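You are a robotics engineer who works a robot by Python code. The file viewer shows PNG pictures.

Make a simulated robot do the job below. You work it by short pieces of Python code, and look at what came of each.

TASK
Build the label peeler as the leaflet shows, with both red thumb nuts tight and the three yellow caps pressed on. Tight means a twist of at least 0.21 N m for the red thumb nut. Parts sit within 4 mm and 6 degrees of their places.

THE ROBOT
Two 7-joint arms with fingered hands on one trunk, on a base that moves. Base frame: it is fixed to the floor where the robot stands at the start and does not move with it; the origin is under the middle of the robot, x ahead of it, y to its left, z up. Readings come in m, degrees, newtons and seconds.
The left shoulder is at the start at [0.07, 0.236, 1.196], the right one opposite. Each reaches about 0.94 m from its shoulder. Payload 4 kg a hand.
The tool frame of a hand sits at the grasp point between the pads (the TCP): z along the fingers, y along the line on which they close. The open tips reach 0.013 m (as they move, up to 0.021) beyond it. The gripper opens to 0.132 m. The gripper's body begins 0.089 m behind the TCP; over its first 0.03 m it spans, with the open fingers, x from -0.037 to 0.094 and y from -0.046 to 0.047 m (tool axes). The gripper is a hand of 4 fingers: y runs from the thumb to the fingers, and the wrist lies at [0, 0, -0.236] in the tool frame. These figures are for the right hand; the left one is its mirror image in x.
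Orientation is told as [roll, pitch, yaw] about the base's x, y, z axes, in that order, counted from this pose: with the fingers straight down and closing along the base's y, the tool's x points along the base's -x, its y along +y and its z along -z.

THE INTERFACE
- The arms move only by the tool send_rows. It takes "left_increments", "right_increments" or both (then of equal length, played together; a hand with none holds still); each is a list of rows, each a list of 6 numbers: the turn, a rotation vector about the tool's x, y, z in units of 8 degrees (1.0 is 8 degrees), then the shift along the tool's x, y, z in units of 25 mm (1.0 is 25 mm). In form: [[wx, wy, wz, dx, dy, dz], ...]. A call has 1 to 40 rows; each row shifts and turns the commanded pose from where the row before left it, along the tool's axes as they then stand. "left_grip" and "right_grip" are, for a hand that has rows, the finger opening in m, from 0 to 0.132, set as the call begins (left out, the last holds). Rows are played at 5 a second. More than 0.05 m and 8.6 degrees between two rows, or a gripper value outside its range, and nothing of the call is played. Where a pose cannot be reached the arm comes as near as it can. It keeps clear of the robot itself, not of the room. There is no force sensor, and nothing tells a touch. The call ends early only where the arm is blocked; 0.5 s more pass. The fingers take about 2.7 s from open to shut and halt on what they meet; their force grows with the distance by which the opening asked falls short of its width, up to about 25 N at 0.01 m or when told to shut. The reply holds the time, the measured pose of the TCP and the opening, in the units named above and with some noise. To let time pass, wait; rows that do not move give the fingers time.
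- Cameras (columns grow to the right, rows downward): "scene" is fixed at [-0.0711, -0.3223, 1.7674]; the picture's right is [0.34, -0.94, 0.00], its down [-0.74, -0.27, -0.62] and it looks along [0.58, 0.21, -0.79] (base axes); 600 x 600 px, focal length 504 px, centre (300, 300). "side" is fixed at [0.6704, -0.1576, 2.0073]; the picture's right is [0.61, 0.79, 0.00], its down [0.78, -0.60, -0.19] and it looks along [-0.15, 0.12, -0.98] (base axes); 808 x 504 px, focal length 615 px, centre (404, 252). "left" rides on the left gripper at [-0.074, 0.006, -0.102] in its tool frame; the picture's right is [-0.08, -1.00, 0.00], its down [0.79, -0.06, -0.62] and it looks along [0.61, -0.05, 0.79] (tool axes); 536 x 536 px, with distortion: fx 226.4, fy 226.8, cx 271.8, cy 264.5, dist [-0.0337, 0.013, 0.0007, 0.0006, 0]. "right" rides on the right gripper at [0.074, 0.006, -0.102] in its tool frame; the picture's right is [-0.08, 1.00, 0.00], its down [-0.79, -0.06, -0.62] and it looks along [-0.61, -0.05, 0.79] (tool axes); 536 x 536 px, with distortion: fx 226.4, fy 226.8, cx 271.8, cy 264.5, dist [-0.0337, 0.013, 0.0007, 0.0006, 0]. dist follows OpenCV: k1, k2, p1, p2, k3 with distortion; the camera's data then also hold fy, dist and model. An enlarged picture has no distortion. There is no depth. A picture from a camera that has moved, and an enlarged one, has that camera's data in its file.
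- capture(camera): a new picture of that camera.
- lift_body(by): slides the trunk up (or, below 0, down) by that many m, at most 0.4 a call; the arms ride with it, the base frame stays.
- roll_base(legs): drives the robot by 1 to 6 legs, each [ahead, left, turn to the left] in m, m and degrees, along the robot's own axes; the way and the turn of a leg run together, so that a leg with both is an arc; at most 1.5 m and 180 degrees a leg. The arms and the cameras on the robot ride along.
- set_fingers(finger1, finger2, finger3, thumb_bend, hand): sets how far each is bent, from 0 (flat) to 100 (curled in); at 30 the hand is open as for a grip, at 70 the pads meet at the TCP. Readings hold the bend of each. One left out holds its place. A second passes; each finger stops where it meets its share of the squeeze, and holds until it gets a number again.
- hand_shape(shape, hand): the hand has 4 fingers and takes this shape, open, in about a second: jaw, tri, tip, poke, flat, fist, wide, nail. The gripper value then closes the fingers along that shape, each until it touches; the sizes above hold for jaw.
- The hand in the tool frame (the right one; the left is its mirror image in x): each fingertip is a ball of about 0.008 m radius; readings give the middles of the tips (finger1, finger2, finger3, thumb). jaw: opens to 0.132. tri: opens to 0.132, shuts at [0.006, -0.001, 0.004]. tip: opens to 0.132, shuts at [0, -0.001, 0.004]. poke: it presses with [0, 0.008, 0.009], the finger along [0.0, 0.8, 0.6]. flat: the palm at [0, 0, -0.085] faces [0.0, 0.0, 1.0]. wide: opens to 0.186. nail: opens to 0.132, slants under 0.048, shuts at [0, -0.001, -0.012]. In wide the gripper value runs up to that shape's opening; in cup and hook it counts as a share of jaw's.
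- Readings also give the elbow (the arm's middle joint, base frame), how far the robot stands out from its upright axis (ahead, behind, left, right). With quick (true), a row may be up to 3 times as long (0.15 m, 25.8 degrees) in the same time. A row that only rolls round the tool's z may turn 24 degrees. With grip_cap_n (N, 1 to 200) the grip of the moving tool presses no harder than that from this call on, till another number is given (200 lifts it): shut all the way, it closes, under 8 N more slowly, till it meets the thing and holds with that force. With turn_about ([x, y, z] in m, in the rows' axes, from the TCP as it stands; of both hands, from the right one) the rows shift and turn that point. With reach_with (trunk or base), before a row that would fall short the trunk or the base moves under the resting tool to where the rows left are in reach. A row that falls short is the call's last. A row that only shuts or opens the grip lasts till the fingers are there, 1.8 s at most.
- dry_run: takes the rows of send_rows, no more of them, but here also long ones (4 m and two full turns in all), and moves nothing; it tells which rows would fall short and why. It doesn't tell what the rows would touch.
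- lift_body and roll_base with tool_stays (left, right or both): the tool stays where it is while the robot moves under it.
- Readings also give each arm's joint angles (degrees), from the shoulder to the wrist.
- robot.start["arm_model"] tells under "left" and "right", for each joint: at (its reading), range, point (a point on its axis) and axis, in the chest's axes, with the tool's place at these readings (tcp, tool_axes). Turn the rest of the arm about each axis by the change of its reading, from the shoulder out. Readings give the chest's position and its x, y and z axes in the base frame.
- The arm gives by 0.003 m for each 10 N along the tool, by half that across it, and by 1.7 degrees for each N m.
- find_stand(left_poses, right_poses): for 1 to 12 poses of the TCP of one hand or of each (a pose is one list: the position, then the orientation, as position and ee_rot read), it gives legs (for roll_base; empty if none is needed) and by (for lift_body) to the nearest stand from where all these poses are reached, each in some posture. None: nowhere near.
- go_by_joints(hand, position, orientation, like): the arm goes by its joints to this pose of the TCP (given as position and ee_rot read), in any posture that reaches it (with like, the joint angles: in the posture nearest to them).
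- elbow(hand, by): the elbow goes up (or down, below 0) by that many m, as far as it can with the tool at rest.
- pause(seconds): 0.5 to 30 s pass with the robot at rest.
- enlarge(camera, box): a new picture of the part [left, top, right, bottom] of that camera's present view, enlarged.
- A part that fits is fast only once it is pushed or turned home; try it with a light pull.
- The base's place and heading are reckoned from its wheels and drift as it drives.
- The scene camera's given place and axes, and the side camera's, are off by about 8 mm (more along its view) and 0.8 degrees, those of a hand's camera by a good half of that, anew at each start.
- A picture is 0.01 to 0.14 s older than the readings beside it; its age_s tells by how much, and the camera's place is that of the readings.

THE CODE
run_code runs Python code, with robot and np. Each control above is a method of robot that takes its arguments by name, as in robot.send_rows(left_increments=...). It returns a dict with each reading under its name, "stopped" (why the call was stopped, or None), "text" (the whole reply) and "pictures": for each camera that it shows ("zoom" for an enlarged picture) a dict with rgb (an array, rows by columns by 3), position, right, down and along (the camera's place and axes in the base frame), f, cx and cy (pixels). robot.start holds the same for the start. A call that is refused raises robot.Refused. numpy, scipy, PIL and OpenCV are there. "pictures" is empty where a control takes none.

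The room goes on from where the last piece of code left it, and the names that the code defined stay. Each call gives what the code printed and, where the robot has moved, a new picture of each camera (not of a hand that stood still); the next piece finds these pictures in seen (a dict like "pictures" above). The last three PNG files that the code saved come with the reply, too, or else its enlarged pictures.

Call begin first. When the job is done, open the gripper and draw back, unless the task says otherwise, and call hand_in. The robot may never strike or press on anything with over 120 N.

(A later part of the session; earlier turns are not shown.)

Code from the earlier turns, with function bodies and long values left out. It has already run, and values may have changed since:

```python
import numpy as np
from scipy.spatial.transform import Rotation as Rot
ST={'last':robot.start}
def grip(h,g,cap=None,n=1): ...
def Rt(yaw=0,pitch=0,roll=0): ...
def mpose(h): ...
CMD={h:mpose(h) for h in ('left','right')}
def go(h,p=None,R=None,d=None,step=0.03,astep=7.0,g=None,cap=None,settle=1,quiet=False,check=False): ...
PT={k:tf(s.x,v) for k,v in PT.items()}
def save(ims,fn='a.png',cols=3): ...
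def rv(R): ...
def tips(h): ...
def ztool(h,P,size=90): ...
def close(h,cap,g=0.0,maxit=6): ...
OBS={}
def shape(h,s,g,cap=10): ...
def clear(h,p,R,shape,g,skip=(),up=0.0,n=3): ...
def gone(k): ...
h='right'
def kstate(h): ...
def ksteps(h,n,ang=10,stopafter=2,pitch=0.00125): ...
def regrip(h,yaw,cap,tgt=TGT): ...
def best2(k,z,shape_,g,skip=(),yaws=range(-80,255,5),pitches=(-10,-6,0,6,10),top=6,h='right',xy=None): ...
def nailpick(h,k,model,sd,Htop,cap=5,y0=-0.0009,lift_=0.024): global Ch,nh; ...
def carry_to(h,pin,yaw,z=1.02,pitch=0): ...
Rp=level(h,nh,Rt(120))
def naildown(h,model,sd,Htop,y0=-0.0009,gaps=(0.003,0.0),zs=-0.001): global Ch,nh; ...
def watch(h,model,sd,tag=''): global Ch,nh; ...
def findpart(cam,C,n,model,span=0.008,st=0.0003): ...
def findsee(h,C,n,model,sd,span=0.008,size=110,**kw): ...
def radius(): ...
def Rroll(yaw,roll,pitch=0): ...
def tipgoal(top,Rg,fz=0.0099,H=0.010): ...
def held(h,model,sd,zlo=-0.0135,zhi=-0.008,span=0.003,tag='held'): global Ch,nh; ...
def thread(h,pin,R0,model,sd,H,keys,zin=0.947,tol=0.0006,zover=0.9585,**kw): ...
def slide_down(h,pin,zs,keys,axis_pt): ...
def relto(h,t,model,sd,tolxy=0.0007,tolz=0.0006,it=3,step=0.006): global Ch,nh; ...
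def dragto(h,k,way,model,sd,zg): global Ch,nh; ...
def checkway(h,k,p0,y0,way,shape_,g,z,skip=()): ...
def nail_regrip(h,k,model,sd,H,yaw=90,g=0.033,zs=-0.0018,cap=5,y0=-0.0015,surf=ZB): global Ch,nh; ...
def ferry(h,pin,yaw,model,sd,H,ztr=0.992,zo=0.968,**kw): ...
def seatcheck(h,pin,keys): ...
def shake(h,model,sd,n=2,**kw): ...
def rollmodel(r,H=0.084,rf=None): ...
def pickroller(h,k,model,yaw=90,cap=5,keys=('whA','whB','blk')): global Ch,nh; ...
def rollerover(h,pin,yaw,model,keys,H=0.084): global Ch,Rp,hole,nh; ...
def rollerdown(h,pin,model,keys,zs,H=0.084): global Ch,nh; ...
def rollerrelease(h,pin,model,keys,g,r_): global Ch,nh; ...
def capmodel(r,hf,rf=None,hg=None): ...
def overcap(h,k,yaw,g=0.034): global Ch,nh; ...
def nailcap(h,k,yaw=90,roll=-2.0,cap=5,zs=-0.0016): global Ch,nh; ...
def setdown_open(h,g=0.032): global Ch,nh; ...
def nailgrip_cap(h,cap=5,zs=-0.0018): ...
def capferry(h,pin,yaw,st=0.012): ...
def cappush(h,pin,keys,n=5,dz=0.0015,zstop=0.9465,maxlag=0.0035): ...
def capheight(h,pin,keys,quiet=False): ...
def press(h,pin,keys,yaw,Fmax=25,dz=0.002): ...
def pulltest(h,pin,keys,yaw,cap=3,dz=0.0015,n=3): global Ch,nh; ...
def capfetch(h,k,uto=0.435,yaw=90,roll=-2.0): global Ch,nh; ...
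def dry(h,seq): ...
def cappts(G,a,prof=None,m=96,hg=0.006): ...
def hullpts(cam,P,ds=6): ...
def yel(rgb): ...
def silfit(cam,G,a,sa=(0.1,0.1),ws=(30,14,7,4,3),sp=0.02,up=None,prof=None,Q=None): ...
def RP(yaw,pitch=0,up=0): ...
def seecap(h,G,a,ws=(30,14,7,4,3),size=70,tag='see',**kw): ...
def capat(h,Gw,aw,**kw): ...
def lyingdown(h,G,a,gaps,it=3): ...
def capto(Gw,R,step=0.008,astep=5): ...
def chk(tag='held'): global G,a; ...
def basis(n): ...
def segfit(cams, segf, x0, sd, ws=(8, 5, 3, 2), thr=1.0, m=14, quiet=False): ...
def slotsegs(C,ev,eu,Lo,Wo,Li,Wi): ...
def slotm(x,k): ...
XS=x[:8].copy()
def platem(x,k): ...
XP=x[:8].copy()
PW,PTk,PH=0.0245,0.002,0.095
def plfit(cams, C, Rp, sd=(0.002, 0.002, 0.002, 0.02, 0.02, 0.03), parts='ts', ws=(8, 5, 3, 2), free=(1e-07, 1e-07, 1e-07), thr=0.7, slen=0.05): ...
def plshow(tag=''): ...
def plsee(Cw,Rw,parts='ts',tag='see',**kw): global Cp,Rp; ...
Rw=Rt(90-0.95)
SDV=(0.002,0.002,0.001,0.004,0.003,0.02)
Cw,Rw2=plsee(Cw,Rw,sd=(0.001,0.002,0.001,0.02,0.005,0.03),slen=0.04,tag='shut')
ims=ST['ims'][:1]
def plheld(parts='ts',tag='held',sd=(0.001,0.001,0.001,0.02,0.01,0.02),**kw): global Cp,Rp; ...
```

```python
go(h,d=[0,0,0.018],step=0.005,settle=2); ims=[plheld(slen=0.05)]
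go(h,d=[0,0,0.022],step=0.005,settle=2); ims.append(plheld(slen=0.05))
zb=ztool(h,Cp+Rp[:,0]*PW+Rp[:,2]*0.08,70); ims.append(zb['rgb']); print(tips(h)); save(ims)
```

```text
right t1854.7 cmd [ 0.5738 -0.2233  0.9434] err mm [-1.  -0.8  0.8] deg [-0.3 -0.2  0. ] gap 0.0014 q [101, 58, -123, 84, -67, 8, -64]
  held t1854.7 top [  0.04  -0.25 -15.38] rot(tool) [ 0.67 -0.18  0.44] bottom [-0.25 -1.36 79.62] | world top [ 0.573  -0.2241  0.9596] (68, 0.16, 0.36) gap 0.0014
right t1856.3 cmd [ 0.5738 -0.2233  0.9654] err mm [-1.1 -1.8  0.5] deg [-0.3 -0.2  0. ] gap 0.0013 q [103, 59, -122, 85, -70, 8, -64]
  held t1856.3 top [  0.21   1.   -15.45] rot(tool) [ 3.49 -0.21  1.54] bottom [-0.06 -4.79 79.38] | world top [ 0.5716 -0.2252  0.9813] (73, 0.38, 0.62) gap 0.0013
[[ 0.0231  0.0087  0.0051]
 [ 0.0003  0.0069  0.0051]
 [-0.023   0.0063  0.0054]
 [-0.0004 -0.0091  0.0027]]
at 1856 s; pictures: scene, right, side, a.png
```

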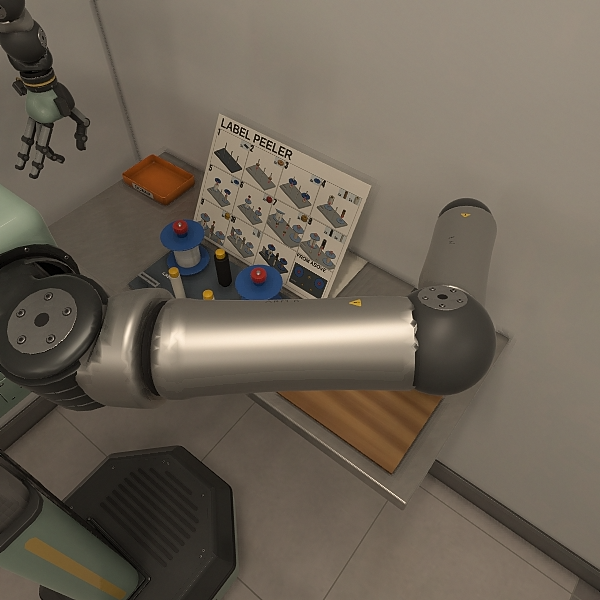

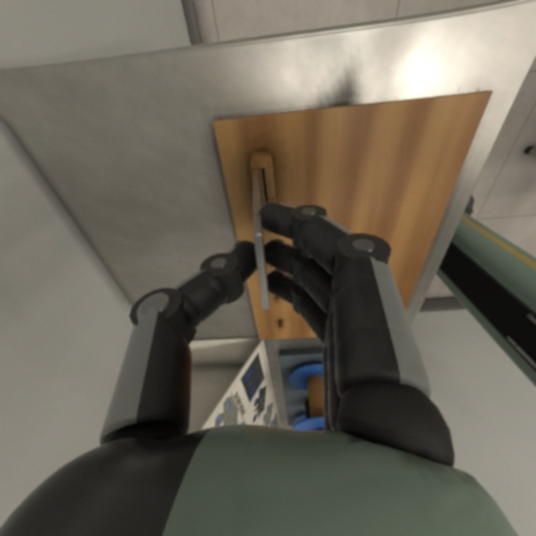

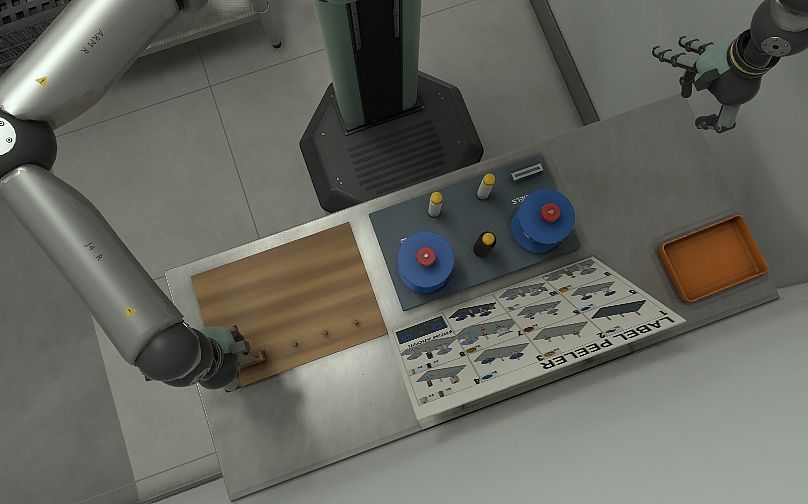

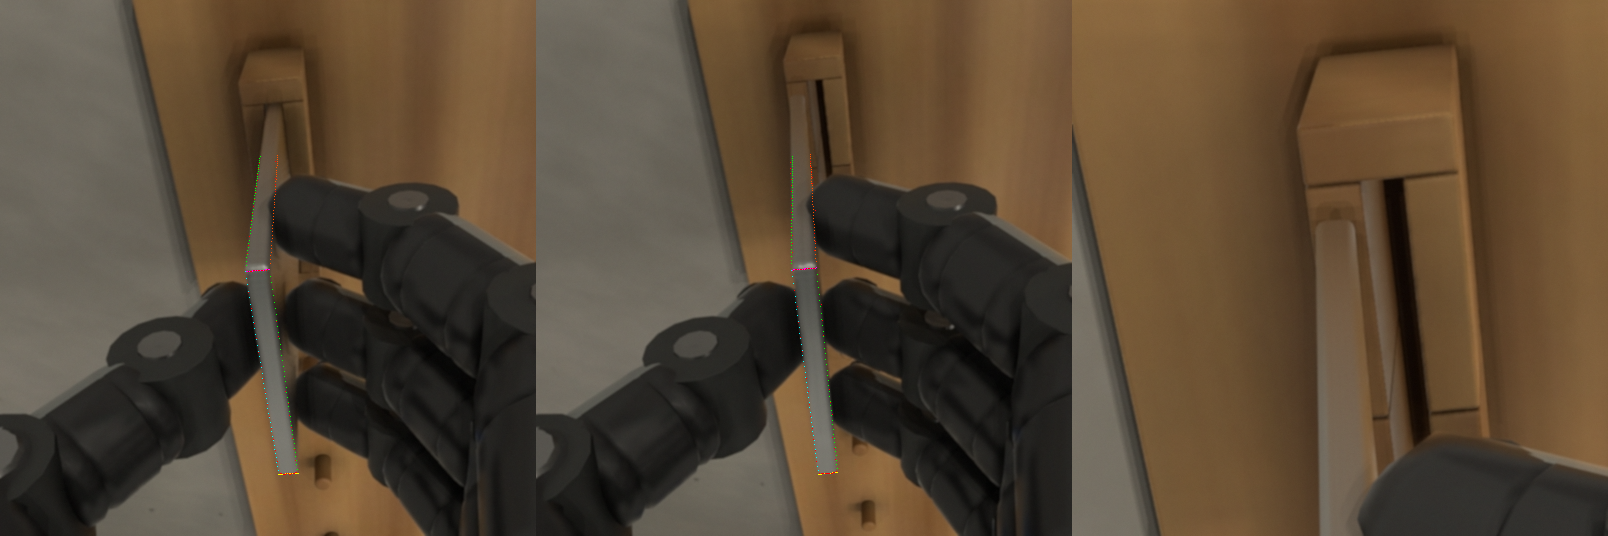

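```python
def plheld(parts='tslb',tag='held',sd=(0.001,0.001,0.001,0.02,0.005,0.02),free=(1e-7,1e-7,1e-7),slen=0.045,ws=(10,6,4,3,2)):
    global Cp,Rp
    z=ztool(h,Cp+Rp[:,0]*0.014+Rp[:,2]*0.018,190); zb=ztool(h,Cp+Rp[:,0]*PW+Rp[:,2]*0.07,80); ST['zb']=zb
    def mod(x,k):
        ex,ey,ez=(Rot.from_rotvec(x[3:6]).as_matrix()@Rp).T; c=x[:3]; W,T,H=x[6:9]; out=[]
        if k==0:
            for s in (1,-1): out.append((c-ex*W+s*ey*T,c+ex*W+s*ey*T,c,0)); out.append((c+s*ex*W-ey*T,c+s*ex*W+ey*T,c,0))
            for s in (1,-1): q=c+ex*W+s*ey*T; out.append((q+ez*0.002,q+ez*slen,c+ex*W+ez*slen/2,0))
        else:
            for s in (1,-1): q=c+ex*W+s*ey*T; out.append((q+ez*0.045,q+ez*(H-(0 if 'b' in parts else 0.03)),c+ex*W+ez*0.06,0))
            if 'b' in parts: q=c+ex*W+ez*H; out.append((q-ey*T*.8,q+ey*T*.8,q-ez*0.002,0))
        return out
    x=segfit([z,zb],mod,np.r_[Cp,0,0,0,PW,PTk,PH],np.r_[sd,free],ws=ws,thr=0.6); ST['px']=x
    Cp,Rp=x[:3],Rot.from_rotvec(x[3:6]).as_matrix()@Rp; plshow(tag); return ST['ims']
go(h,d=[0,0,0.006],step=0.005,settle=0,quiet=True)
go(h,[0.50,-0.20,CMD[h][0][2]],step=0.012,settle=2)
ims=plheld(sd=(0.001,0.001,0.001,0.02,0.001,0.02),free=(1e-7,0.0003,0.004)); print(ST['px'][6:]*1e3,tips(h))
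go(h,[0.47,-0.10,CMD[h][0][2]],step=0.012,settle=2)
ims+=plheld(sd=(0.001,0.001,0.001,0.02,0.001,0.02),free=(1e-7,0.0003,0.004)); print(ST['px'][6:]*1e3,tips(h)); save(ims,cols=2)
```

```text
right t1859.0 cmd [ 0.5    -0.2     0.9714] err mm [0.7 0.8 0.5] deg [0.  0.1 0. ] gap 0.0 q [106, 70, -120, 104, -73, 2, -57]
  held t1859.0 top [  0.64   1.06 -15.38] rot(tool) [ 3.38 -0.19  2.11] bottom [ 0.42 -4.54 79.45] | world top [ 0.4996 -0.1998  0.9873] (107, 0.22, 0.48) gap 0.0
[24.5     2.0436 94.6427] [[ 0.0231  0.0087  0.0051]
 [-0.0004  0.0074  0.0054]
 [-0.023   0.0063  0.0054]
 [ 0.0002 -0.0103  0.0039]]
right t1861.5 cmd [ 0.47   -0.1     0.9714] err mm [-0.5  0.6  0.1] deg [0.  0.1 0. ] gap 0.0 q [103, 64, -118, 118, -73, -2, -37]
  held t1861.5 top [  0.69   1.04 -15.43] rot(tool) [ 3.32 -0.19  2.36] bottom [ 0.5  -4.47 79.41] | world top [ 0.4684 -0.1001  0.9869] (106, 0.27, 0.58) gap 0.0
[24.5     2.0787 94.3689] [[ 0.0231  0.0087  0.0051]
 [-0.0004  0.0074  0.0054]
 [-0.023   0.0063  0.0054]
 [ 0.0002 -0.0103  0.0039]]
at 1861 s; pictures: scene, right, side, a.png
```

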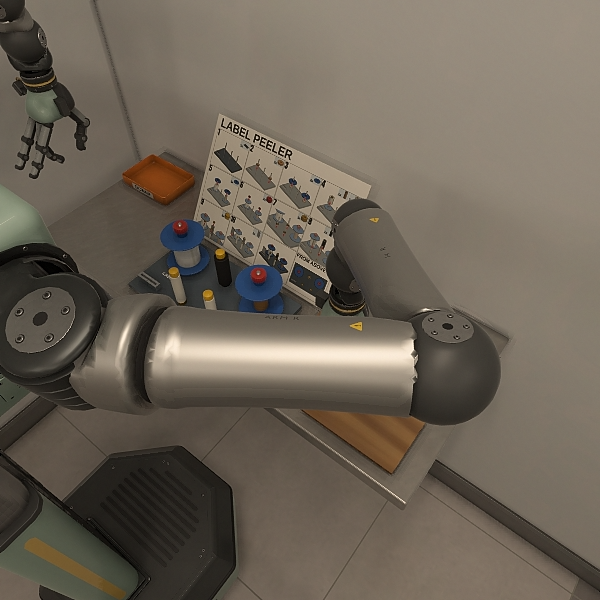

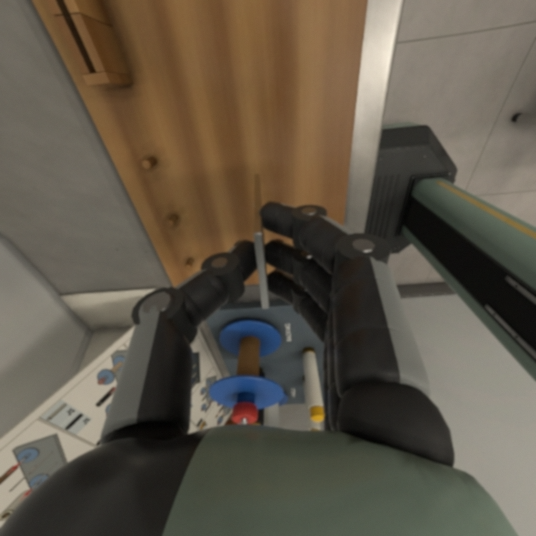

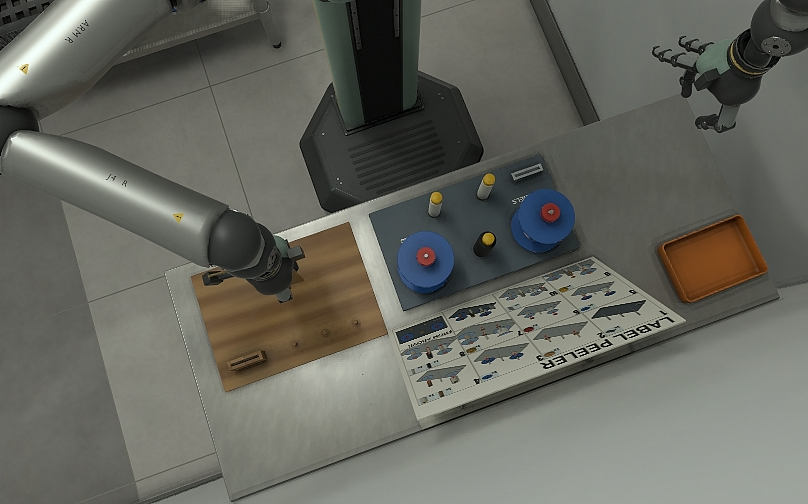

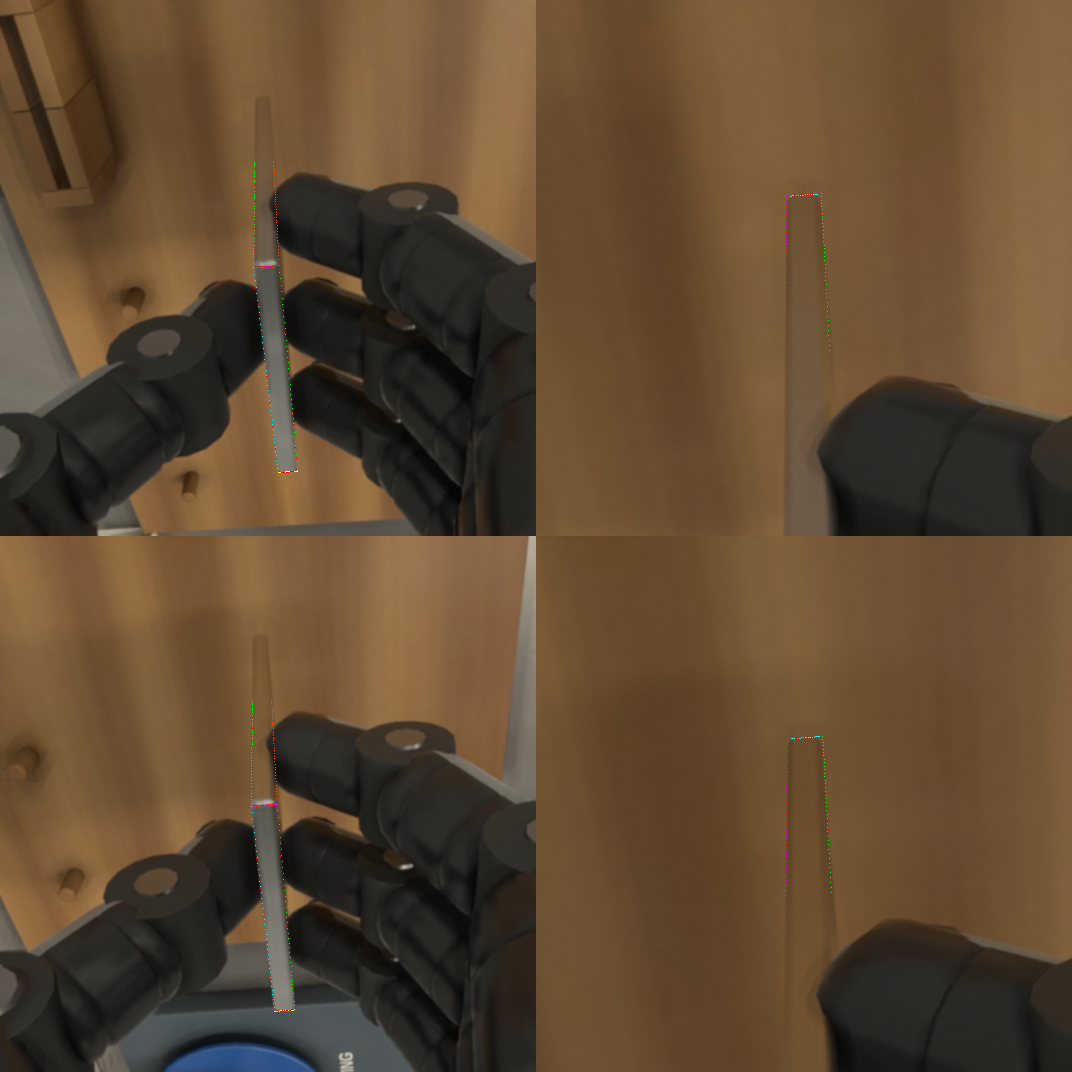

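```python
PH=0.0946; SCc=XS[:3].copy(); RS=Rt(90-np.degrees(XS[3])); gone('peel') if 'peel' in PT else OBS.pop('peel',None)
def plpose(B,Rw):
    R=Rw@Rp.T; return B-R@(Cp+Rp[:,2]*PH),R
p_,R_=plpose(SCc+[0,0,-0.02],RS); print(p_,clear(h,p_,R_,'jaw',0.002,up=0.12,n=3),clear(h,p_,R_,'jaw',0.02,up=0.12,n=3))
go(h,[0.45,0.0,1.0],step=0.015,settle=0,quiet=True)
go(h,[0.45,0.06,1.068],step=0.015,settle=1,quiet=True); plheld(parts='ts')
assert abs(Cp[2]+0.0154)<0.002
p_,R_=plpose(SCc+[0,0,0.118],RS)
go(h,p_,R_,step=0.016,settle=1,check=True); ims=plheld(parts='ts')
p_,R_=plpose(SCc+[0,0,0.012],RS)
go(h,p_,R_,step=0.012,settle=2,check=True); ims=plheld(); print(tips(h)); save(ims)
```

```text
[0.4237 0.3938 0.9294] [('uLf', 17.7), ('rollL', 36.2), ('redB', 37.8)] [('uLf', 12.2), ('rollL', 31.4), ('redB', 32.9)]
  held t1866.2 top [  0.36   0.64 -15.41] rot(tool) [ 2.74 -0.17  2.42] bottom [ 0.17 -3.89 79.09] | world top [0.4485 0.06   1.0813] (101, 0.25, 0.5) gap 0.0003
right t1871.0 cmd [0.4234 0.3935 1.0675] err mm [ 0.6  1.6 -0.5] deg [ 0.  -0.4 -0.2] gap 0.0003 q [111, -14, -103, 92, -70, 22, 15]
  held t1871.0 top [  0.26   0.74 -15.12] rot(tool) [ 2.94 -0.23  2.23] bottom [-0.03 -4.12 79.35] | world top [0.4239 0.3949 1.0821] (90, 0.33, 0.63) gap 0.0003
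right t1873.4 cmd [0.4235 0.3933 0.9618] err mm [ 0.   1.7 -0.5] deg [-0.1 -0.4 -0.1] gap 0.0006 q [102, -17, -113, 88, -63, 14, 14]
  held t1873.4 top [  0.5    1.25 -15.09] rot(tool) [ 3.78 -0.58  3.16] bottom [-0.29 -5.01 79.3 ] | world top [0.4229 0.3946 0.9764] (115, 0.25, 0.46) gap 0.0006
[[ 0.0228  0.0091  0.0055]
 [ 0.      0.0087  0.0053]
 [-0.023   0.0063  0.0054]
 [ 0.0001 -0.0086  0.0029]]
at 1873 s; pictures: scene, right, side, a.png
```

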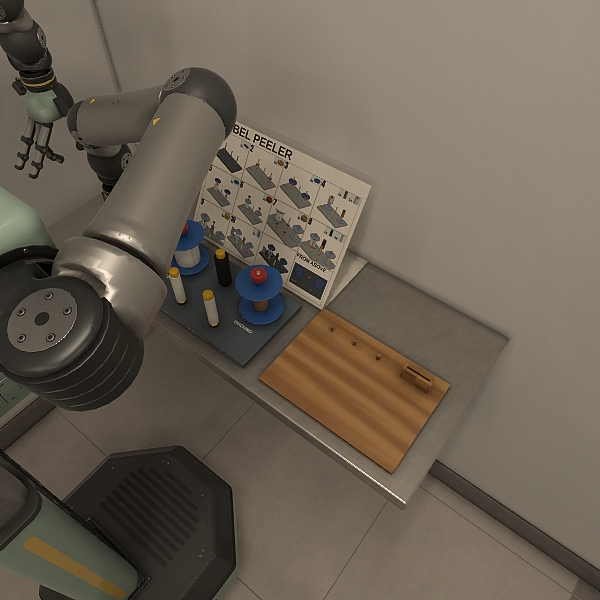

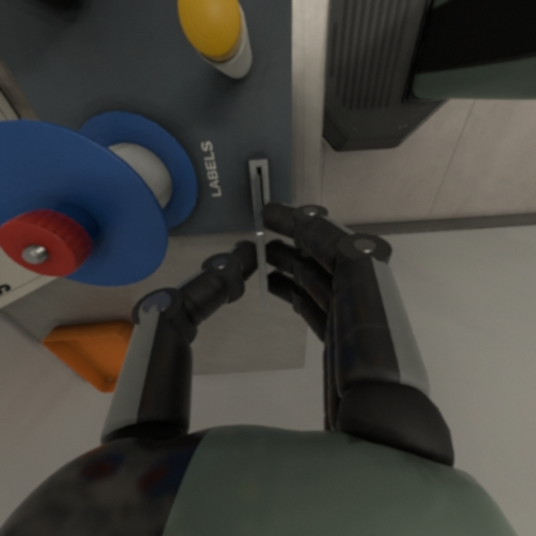

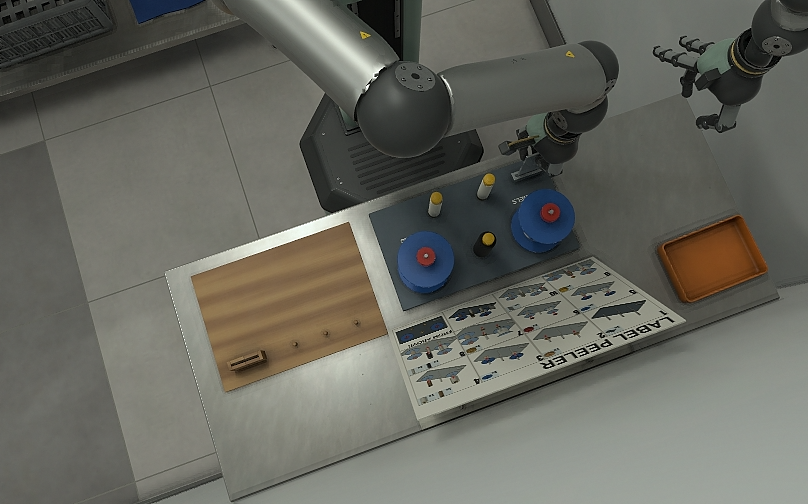

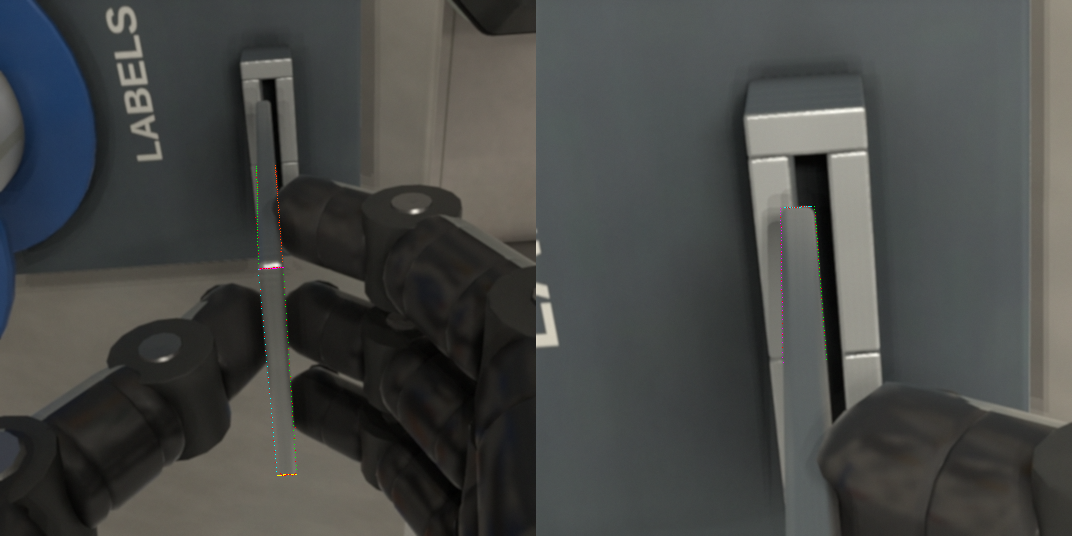

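```python
def slotsee(dS=None):
    # slot centre and axes in the tool frame, from the picture that also shows the plate's lower corner
    pm,Rm=mpose(h); C0=Rm.T@(SCc-pm) if dS is None else dS; zb=ST['zb']; Lo,Wo,Li,Wi=XS[4:8]; A=Rm.T@RS
    def mod(x,k):
        ex,ey,ez=(A@Rot.from_rotvec([0,0,x[3]]).as_matrix()).T; c=C0+A@x[:3]; out=[]
        for s in (1,-1): out.append((c+ex*(Lo-.001)+s*ey*Wo,c+ex*0.002+s*ey*Wo,c+s*ey*(Wo-.001)+ex*.015,1))
        out.append((c+ex*Lo-ey*Wo,c+ex*Lo+ey*Wo,c+ex*(Lo-.001),1))
        out.append((c+ex*Li-ey*Wi,c+ex*Li+ey*Wi,c+ex*(Li+.001),1))
        return out
    x=segfit([zb],mod,np.zeros(4),[0.002,0.002,0.0004,0.002],ws=(16,9,5,3,2),thr=3.0)
    return C0+A@x[:3],A@Rot.from_rotvec([0,0,x[3]]).as_matrix(),x
def plerr(parts='tslb',tag='held'):
    ims=plheld(parts=parts,tag=tag); Cs,As,x=slotsee(); q=ST['segq']
    B=Cp+Rp[:,2]*PH; near=As.T@(B+Rp[:,0]*PW-Cs); far=As.T@(B-Rp[:,0]*PW-Cs); rr=rv(As.T@Rp)
    # x: toward the near end, y: toward the robot, z: down
    print('    near corner: to end wall %.2f side %.2f depth %.2f | far corner: to end wall %.2f side %.2f depth %.2f | rot'%((XS[6]-near[0])*1e3,near[1]*1e3,near[2]*1e3,(XS[6]+far[0])*1e3,far[1]*1e3,far[2]*1e3),np.round(rr,2),'slot-mpose',np.round(x*1e3,1),q,'lag',np.round((mpose(h)[0]-CMD[h][0])*1e3,1))
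    ST['pims']=[ims[0],ims[1],ST['ims'][0]]; return near,far,As,Cs
def plmove(near,As,Cs,tgt,pitch,gain=(0.6,0.6,1.0),rot=True,step=0.004):
    # bring the near lower corner to tgt (slot axes) and turn the plate to the wished lean about that corner
    p0,R0=CMD[h]; Nt=Cp+Rp[:,2]*PH+Rp[:,0]*PW; d=As@((np.array(tgt)-near)*np.array(gain))
    dR=As@Rot.from_rotvec([0,-np.radians(pitch),0]).as_matrix()@Rp.T if rot else np.eye(3)
    R1=R0@dR; go(h,p0+R0@(Nt+d)-R1@Nt,R1,step=step,settle=2,quiet=True)
near,far,As,Cs=plerr()
dRt=Rot.from_rotvec([0,-np.radians(2),0]).as_matrix(); print('near end goes down by',(dRt@np.array([1,0,0]))[2])
plmove(near,As,Cs,[XS[6]-0.0016,0,-0.004],2.0,gain=(0.9,0.9,1)); near,far,As,Cs=plerr(); save(ST['pims'])
```

```text
held t1873.4 top [  0.52   1.23 -15.03] rot(tool) [ 3.8  -0.61  3.24] bottom [-0.3  -5.06 79.35] | world top [0.4229 0.3946 0.9764] (111, 0.23, 0.38) gap 0.0006
    near corner: to end wall 3.02 side -1.45 depth -11.28 | far corner: to end wall -1.12 side -2.38 depth -11.52 | rot [ 1.31 -0.26  1.09] slot-mpose [ 0.2  0.4 -0.1 -0. ] (55, 0.4, 0.44) lag [ 0.   1.7 -0.5]
near end goes down by 0.03489949670250097
  held t1874.5 top [  0.65   1.29 -15.32] rot(tool) [ 3.93 -0.61  3.32] bottom [-0.16 -5.22 79.06] | world top [0.4242 0.3892 0.9706] (113, 0.22, 0.45) gap 0.0006
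    near corner: to end wall 0.50 side 0.44 depth -4.87 | far corner: to end wall 1.41 side 0.19 depth -6.48 | rot [-0.26 -1.88  0.29] slot-mpose [ 0.4 -0.6 -0.1 -0.1] (56, 0.61, 0.6) lag [0.9 0.6 0.1]
at 1874 s; pictures: scene, right, side, a.png
```

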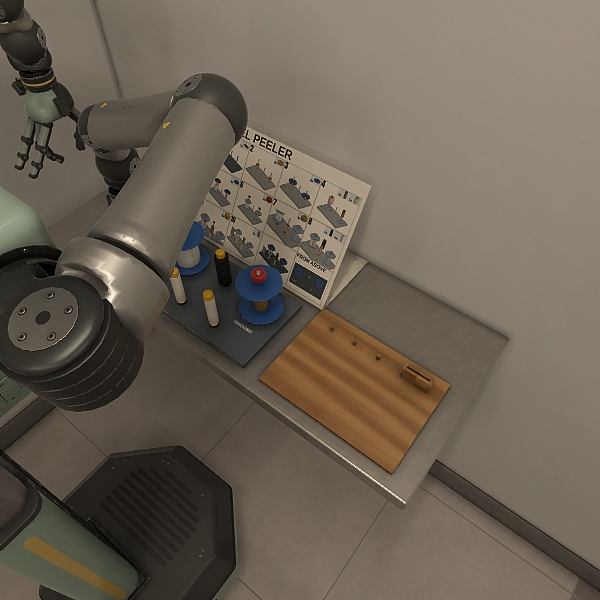

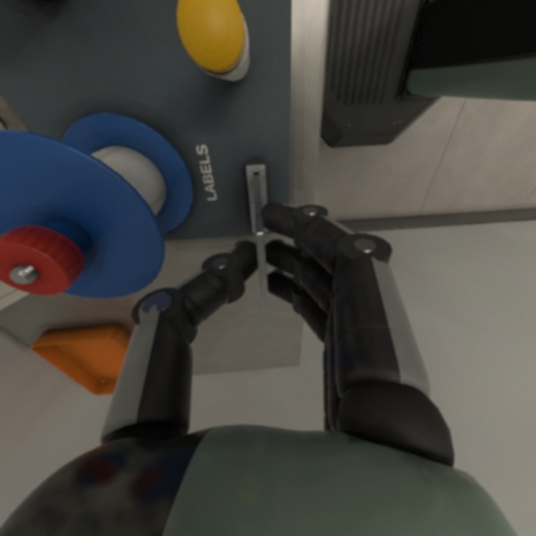

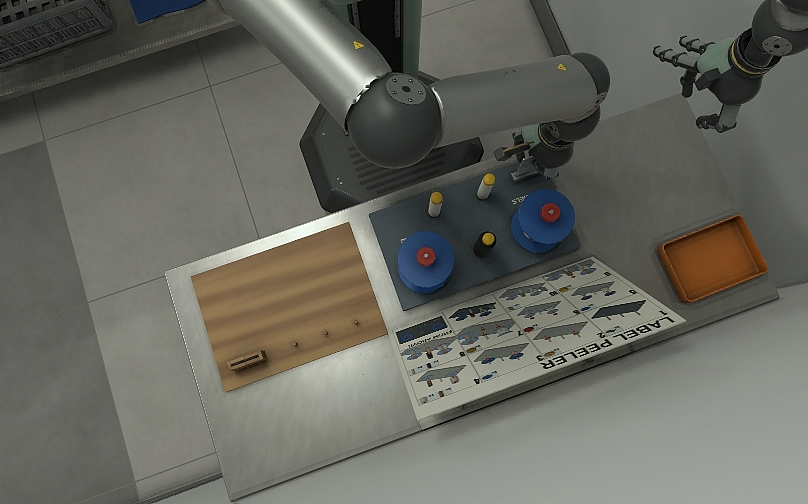

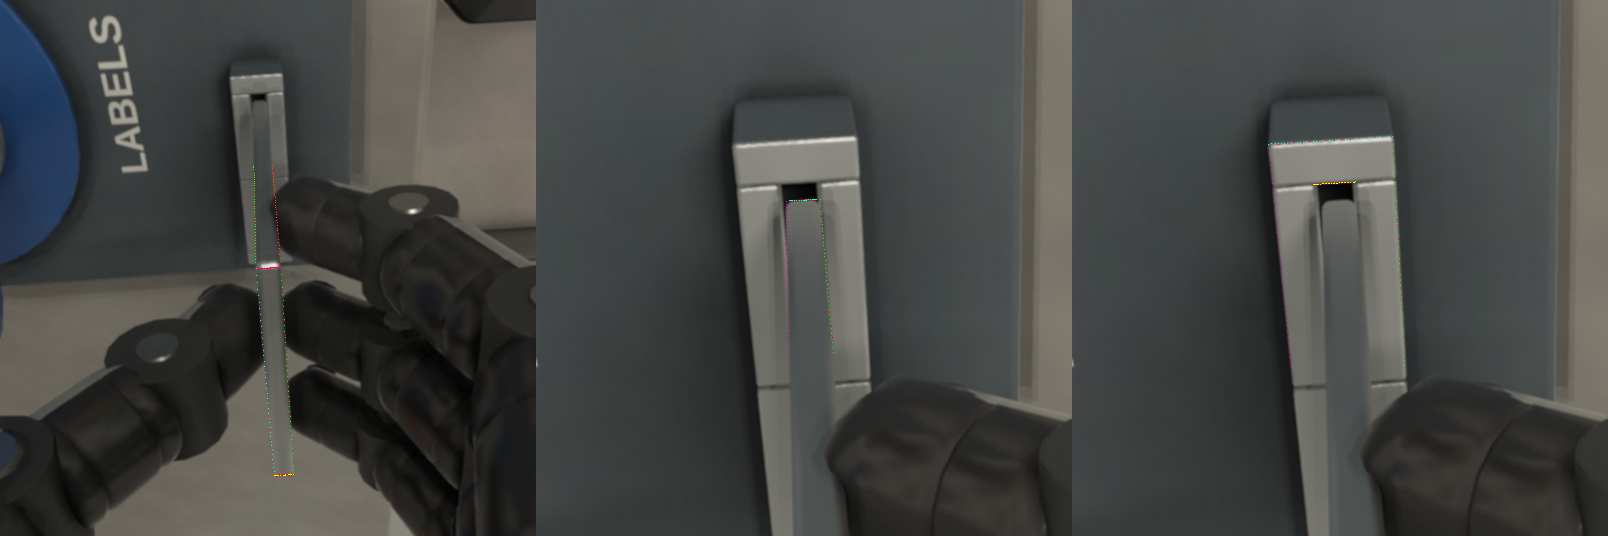

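```python
for i in range(5):
    plmove(near,As,Cs,[XS[6]-0.0014,0,-0.0016],2.0,gain=(0.5,0.55,0.8),rot=False); near,far,As,Cs=plerr()
    if abs(near[1])<0.00028 and 0.0006<XS[6]-near[0]<0.0024 and near[2]>-0.003: break
ims=ST['pims'][1:2]
if abs(near[1])<0.00045:
    lag0=(mpose(h)[0]-CMD[h][0])[2]
    plmove(near,As,Cs,[XS[6]-0.0010,0,0.0018],2.0,gain=(0.3,0.4,1),rot=False); near,far,As,Cs=plerr(); ims+=ST['pims'][:2]
save(ims)
```

```text
held t1875.3 top [  0.66   1.19 -15.38] rot(tool) [ 3.96 -0.42  2.71] bottom [ 0.13 -5.37 78.99] | world top [0.4239 0.391  0.9677] (108, 0.2, 0.55) gap 0.0002
    near corner: to end wall 1.88 side -0.15 depth -2.01 | far corner: to end wall 0.03 side 0.13 depth -3.47 | rot [-0.21 -1.72 -0.33] slot-mpose [ 0.2 -0.  -0.1 -0.1] (55, 0.37, 0.43) lag [ 0.3  1.9 -0.3]
  held t1876.0 top [  0.96   1.08 -15.64] rot(tool) [ 3.71 -0.14  2.18] bottom [ 0.84 -5.04 78.76] | world top [0.4234 0.3896 0.9661] (108, 0.24, 0.53) gap 0.0
    near corner: to end wall -0.20 side -0.26 depth -0.46 | far corner: to end wall 2.11 side 0.49 depth -1.70 | rot [-0.46 -1.45 -0.88] slot-mpose [-0.1  0.7 -0.1 -0. ] (52, 0.8, 0.79) lag [-0.3  1.1  1.6]
at 1876 s; pictures: scene, right, side, a.png
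```

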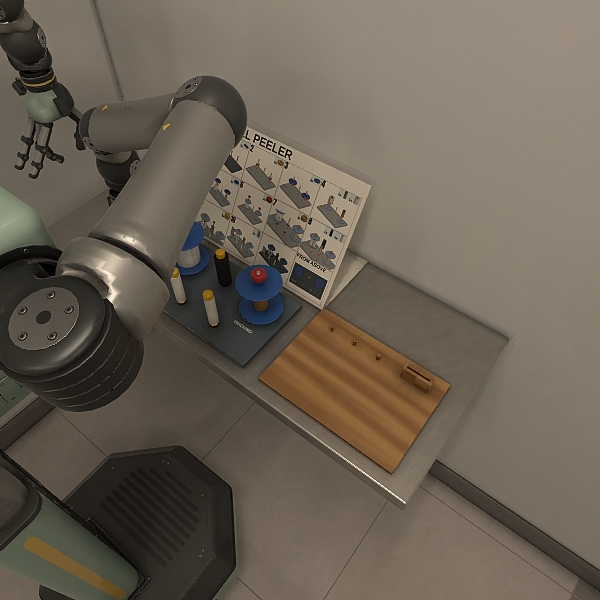

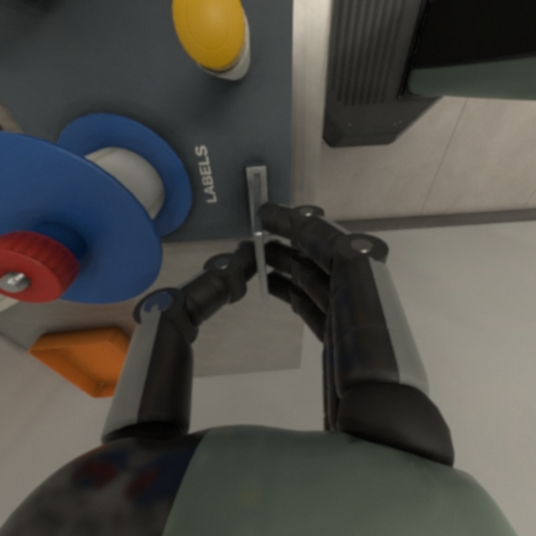

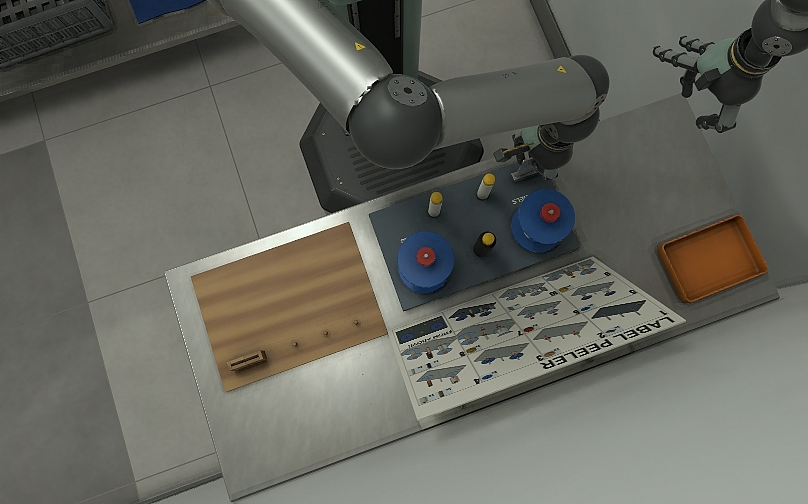

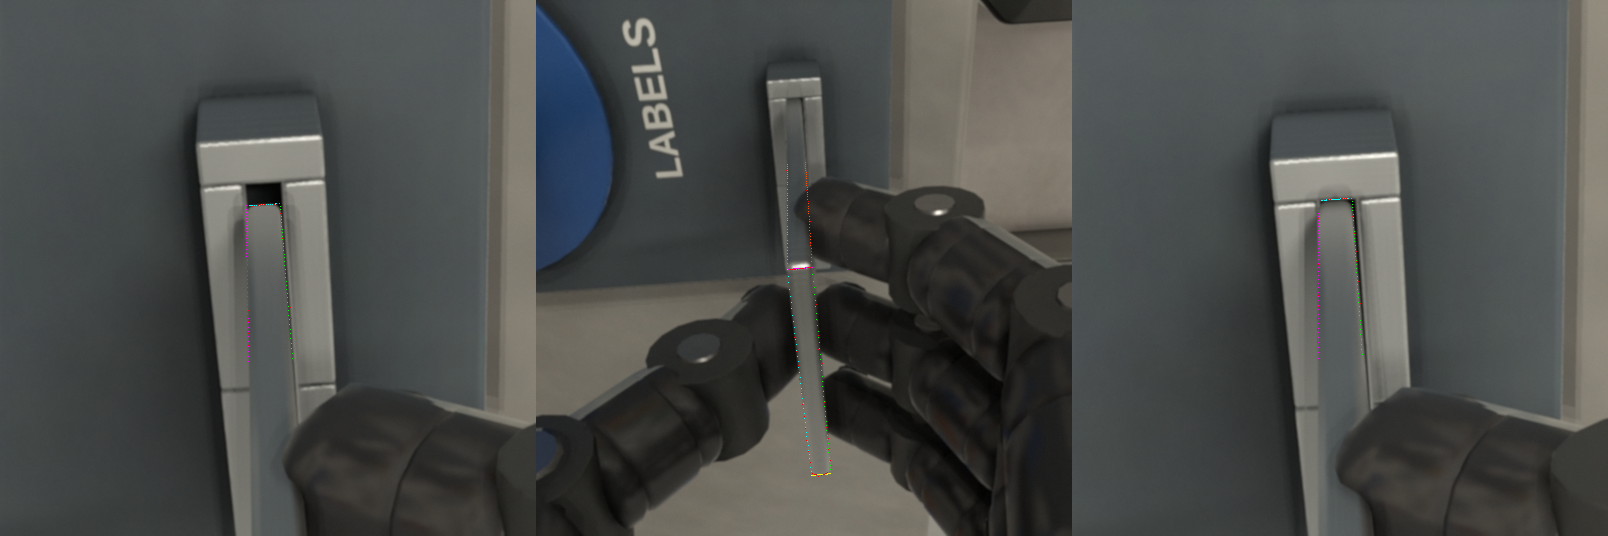

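```python
go(h,d=[0,0,0.004],settle=1,quiet=True); near,far,As,Cs=plerr()
plmove(near,As,Cs,[XS[6]-0.0025,0,-0.002],3.5,gain=(0.8,0.6,0.8)); near,far,As,Cs=plerr()
for i in range(5):
    if abs(near[1])<0.00028 and 0.0016<XS[6]-near[0]<0.004 and near[2]>-0.003: break
    plmove(near,As,Cs,[XS[6]-0.0025,0,-0.0016],3.5,gain=(0.5,0.55,0.8),rot=False); near,far,As,Cs=plerr()
ims=ST['pims'][1:2]
if abs(near[1])<0.00045:
    plmove(near,As,Cs,[XS[6]-0.0025,0,0.0018],3.5,gain=(0.3,0.4,1),rot=False); near,far,As,Cs=plerr(); ims+=ST['pims'][:2]
save(ims)
```

```text
held t1876.6 top [  1.99   1.93 -16.49] rot(tool) [3.41 0.25 1.74] bottom [ 2.48 -3.68 77.94] | world top [0.4229 0.3892 0.9688] (96, 0.27, 0.47) gap 0.0
    near corner: to end wall -0.99 side 0.09 depth -3.38 | far corner: to end wall 2.90 side 1.22 depth -4.39 | rot [-0.75 -1.17 -1.33] slot-mpose [ 0.1  1.2 -0.1 -0.1] (56, 0.34, 0.4) lag [-0.1  1.8 -0.5]
  held t1878.1 top [  0.94   2.1  -15.99] rot(tool) [3.34 0.44 1.87] bottom [ 1.76 -3.4  78.45] | world top [0.4229 0.3877 0.9697] (97, 0.36, 0.67) gap 0.0
    near corner: to end wall 0.98 side 0.46 depth -3.43 | far corner: to end wall 0.98 side 0.79 depth -6.17 | rot [ 0.12 -3.21 -0.38] slot-mpose [ 0.1 -0.2 -0.1 -0.1] (55, 0.54, 0.58) lag [0.8 0.3 1.1]
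  held t1879.1 top [  1.02   1.97 -15.84] rot(tool) [2.94 0.69 2.44] bottom [ 2.26 -2.86 78.63] | world top [0.4221 0.389  0.9686] (95, 0.31, 0.67) gap 0.0
    near corner: to end wall 1.28 side 0.55 depth -2.46 | far corner: to end wall 0.67 side 0.40 depth -4.97 | rot [-0.29 -2.94  0.17] slot-mpose [-0.4  1.3 -0.1 -0.1] (54, 0.68, 0.8) lag [-0.3  0.9  1.6]
  held t1879.9 top [  0.83   2.11 -15.35] rot(tool) [3.24 0.96 2.4 ] bottom [ 2.53 -3.21 79.09] | world top [0.4233 0.3895 0.9666] (87, 0.43, 0.62) gap 0.0
    near corner: to end wall 1.92 side 0.34 depth -0.63 | far corner: to end wall 0.02 side 0.23 depth -2.91 | rot [ 0.01 -2.67  0.13] slot-mpose [ 0.2 -0.2  0.  -0.2] (42, 0.19, 0.35) lag [0.8 0.6 0.7]
  held t1880.6 top [  1.62   2.06 -16.53] rot(tool) [2.93 1.47 2.48] bottom [ 4.15 -2.72 77.91] | world top [0.4224 0.3883 0.9691] (95, 0.48, 0.74) gap 0.0
    near corner: to end wall 0.44 side 0.56 depth -3.20 | far corner: to end wall 1.48 side 0.40 depth -5.05 | rot [-0.29 -2.16  0.18] slot-mpose [ 0.7  1.  -0.1 -0.1] (54, 0.63, 0.65) lag [-0.5 -0.   1.3]
  held t1881.5 top [  1.73   2.24 -17.03] rot(tool) [3.28 1.87 2.33] bottom [ 4.92 -3.11 77.37] | world top [0.4224 0.3909 0.9678] (91, 0.37, 0.86) gap 0.0
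    near corner: to end wall 1.17 side 0.38 depth -2.16 | far corner: to end wall 0.74 side 0.26 depth -3.59 | rot [ 0.18 -1.67  0.14] slot-mpose [-0.3  0.4 -0.1 -0.2] (48, 0.3, 0.62) lag [-0.6  1.6  0.8]
  held t1882.2 top [  1.77   1.99 -16.91] rot(tool) [2.65 1.91 3.  ] bottom [ 5.04 -2.31 77.54] | world top [0.4242 0.3903 0.9683] (94, 0.56, 0.75) gap 0.0
    near corner: to end wall 0.47 side 0.49 depth -2.75 | far corner: to end wall 1.44 side -0.19 depth -4.12 | rot [-0.47 -1.6   0.79] slot-mpose [-0.3 -0.1 -0.1 -0.2] (46, 0.23, 0.55) lag [0.7 0.4 2. ]
at 1882 s; pictures: scene, side, a.png
```

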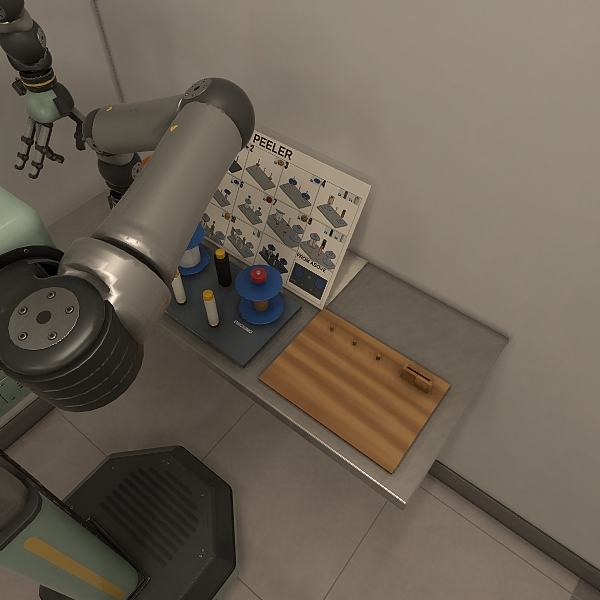

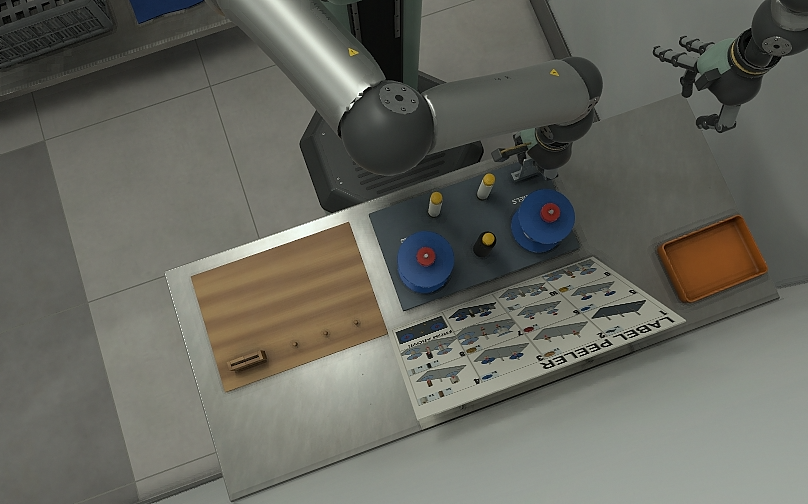

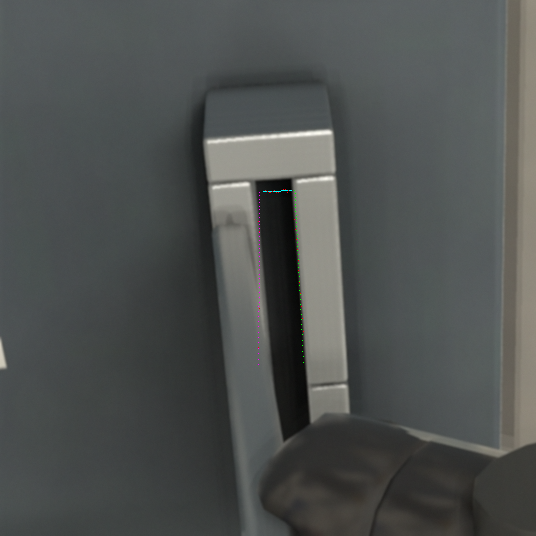

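```python
ims=[ztool(h,Cp+Rp[:,0]*0.014+Rp[:,2]*0.018,190)['rgb']]
go(h,d=[0,0,0.005],settle=2); print(tips(h))
z=ztool(h,np.array([0.014,0,0.003]),190); zb=ztool(h,np.array([0.0245,-0.003,0.055]),80); save(ims+[z['rgb'],zb['rgb']])
```

```text
right t1883.0 cmd [0.4245 0.3928 0.9545] err mm [-1.6  0.3  1.1] deg [-0.2 -0.3  0. ] gap 0.0 q [100, -13, -113, 92, -60, 11, 14]
[[ 0.0229  0.0072  0.0048]
 [-0.0006  0.0068  0.0036]
 [-0.0235  0.0032  0.0037]
 [-0.0002 -0.0084  0.0038]]
at 1883 s; pictures: scene, right, side, a.png
```

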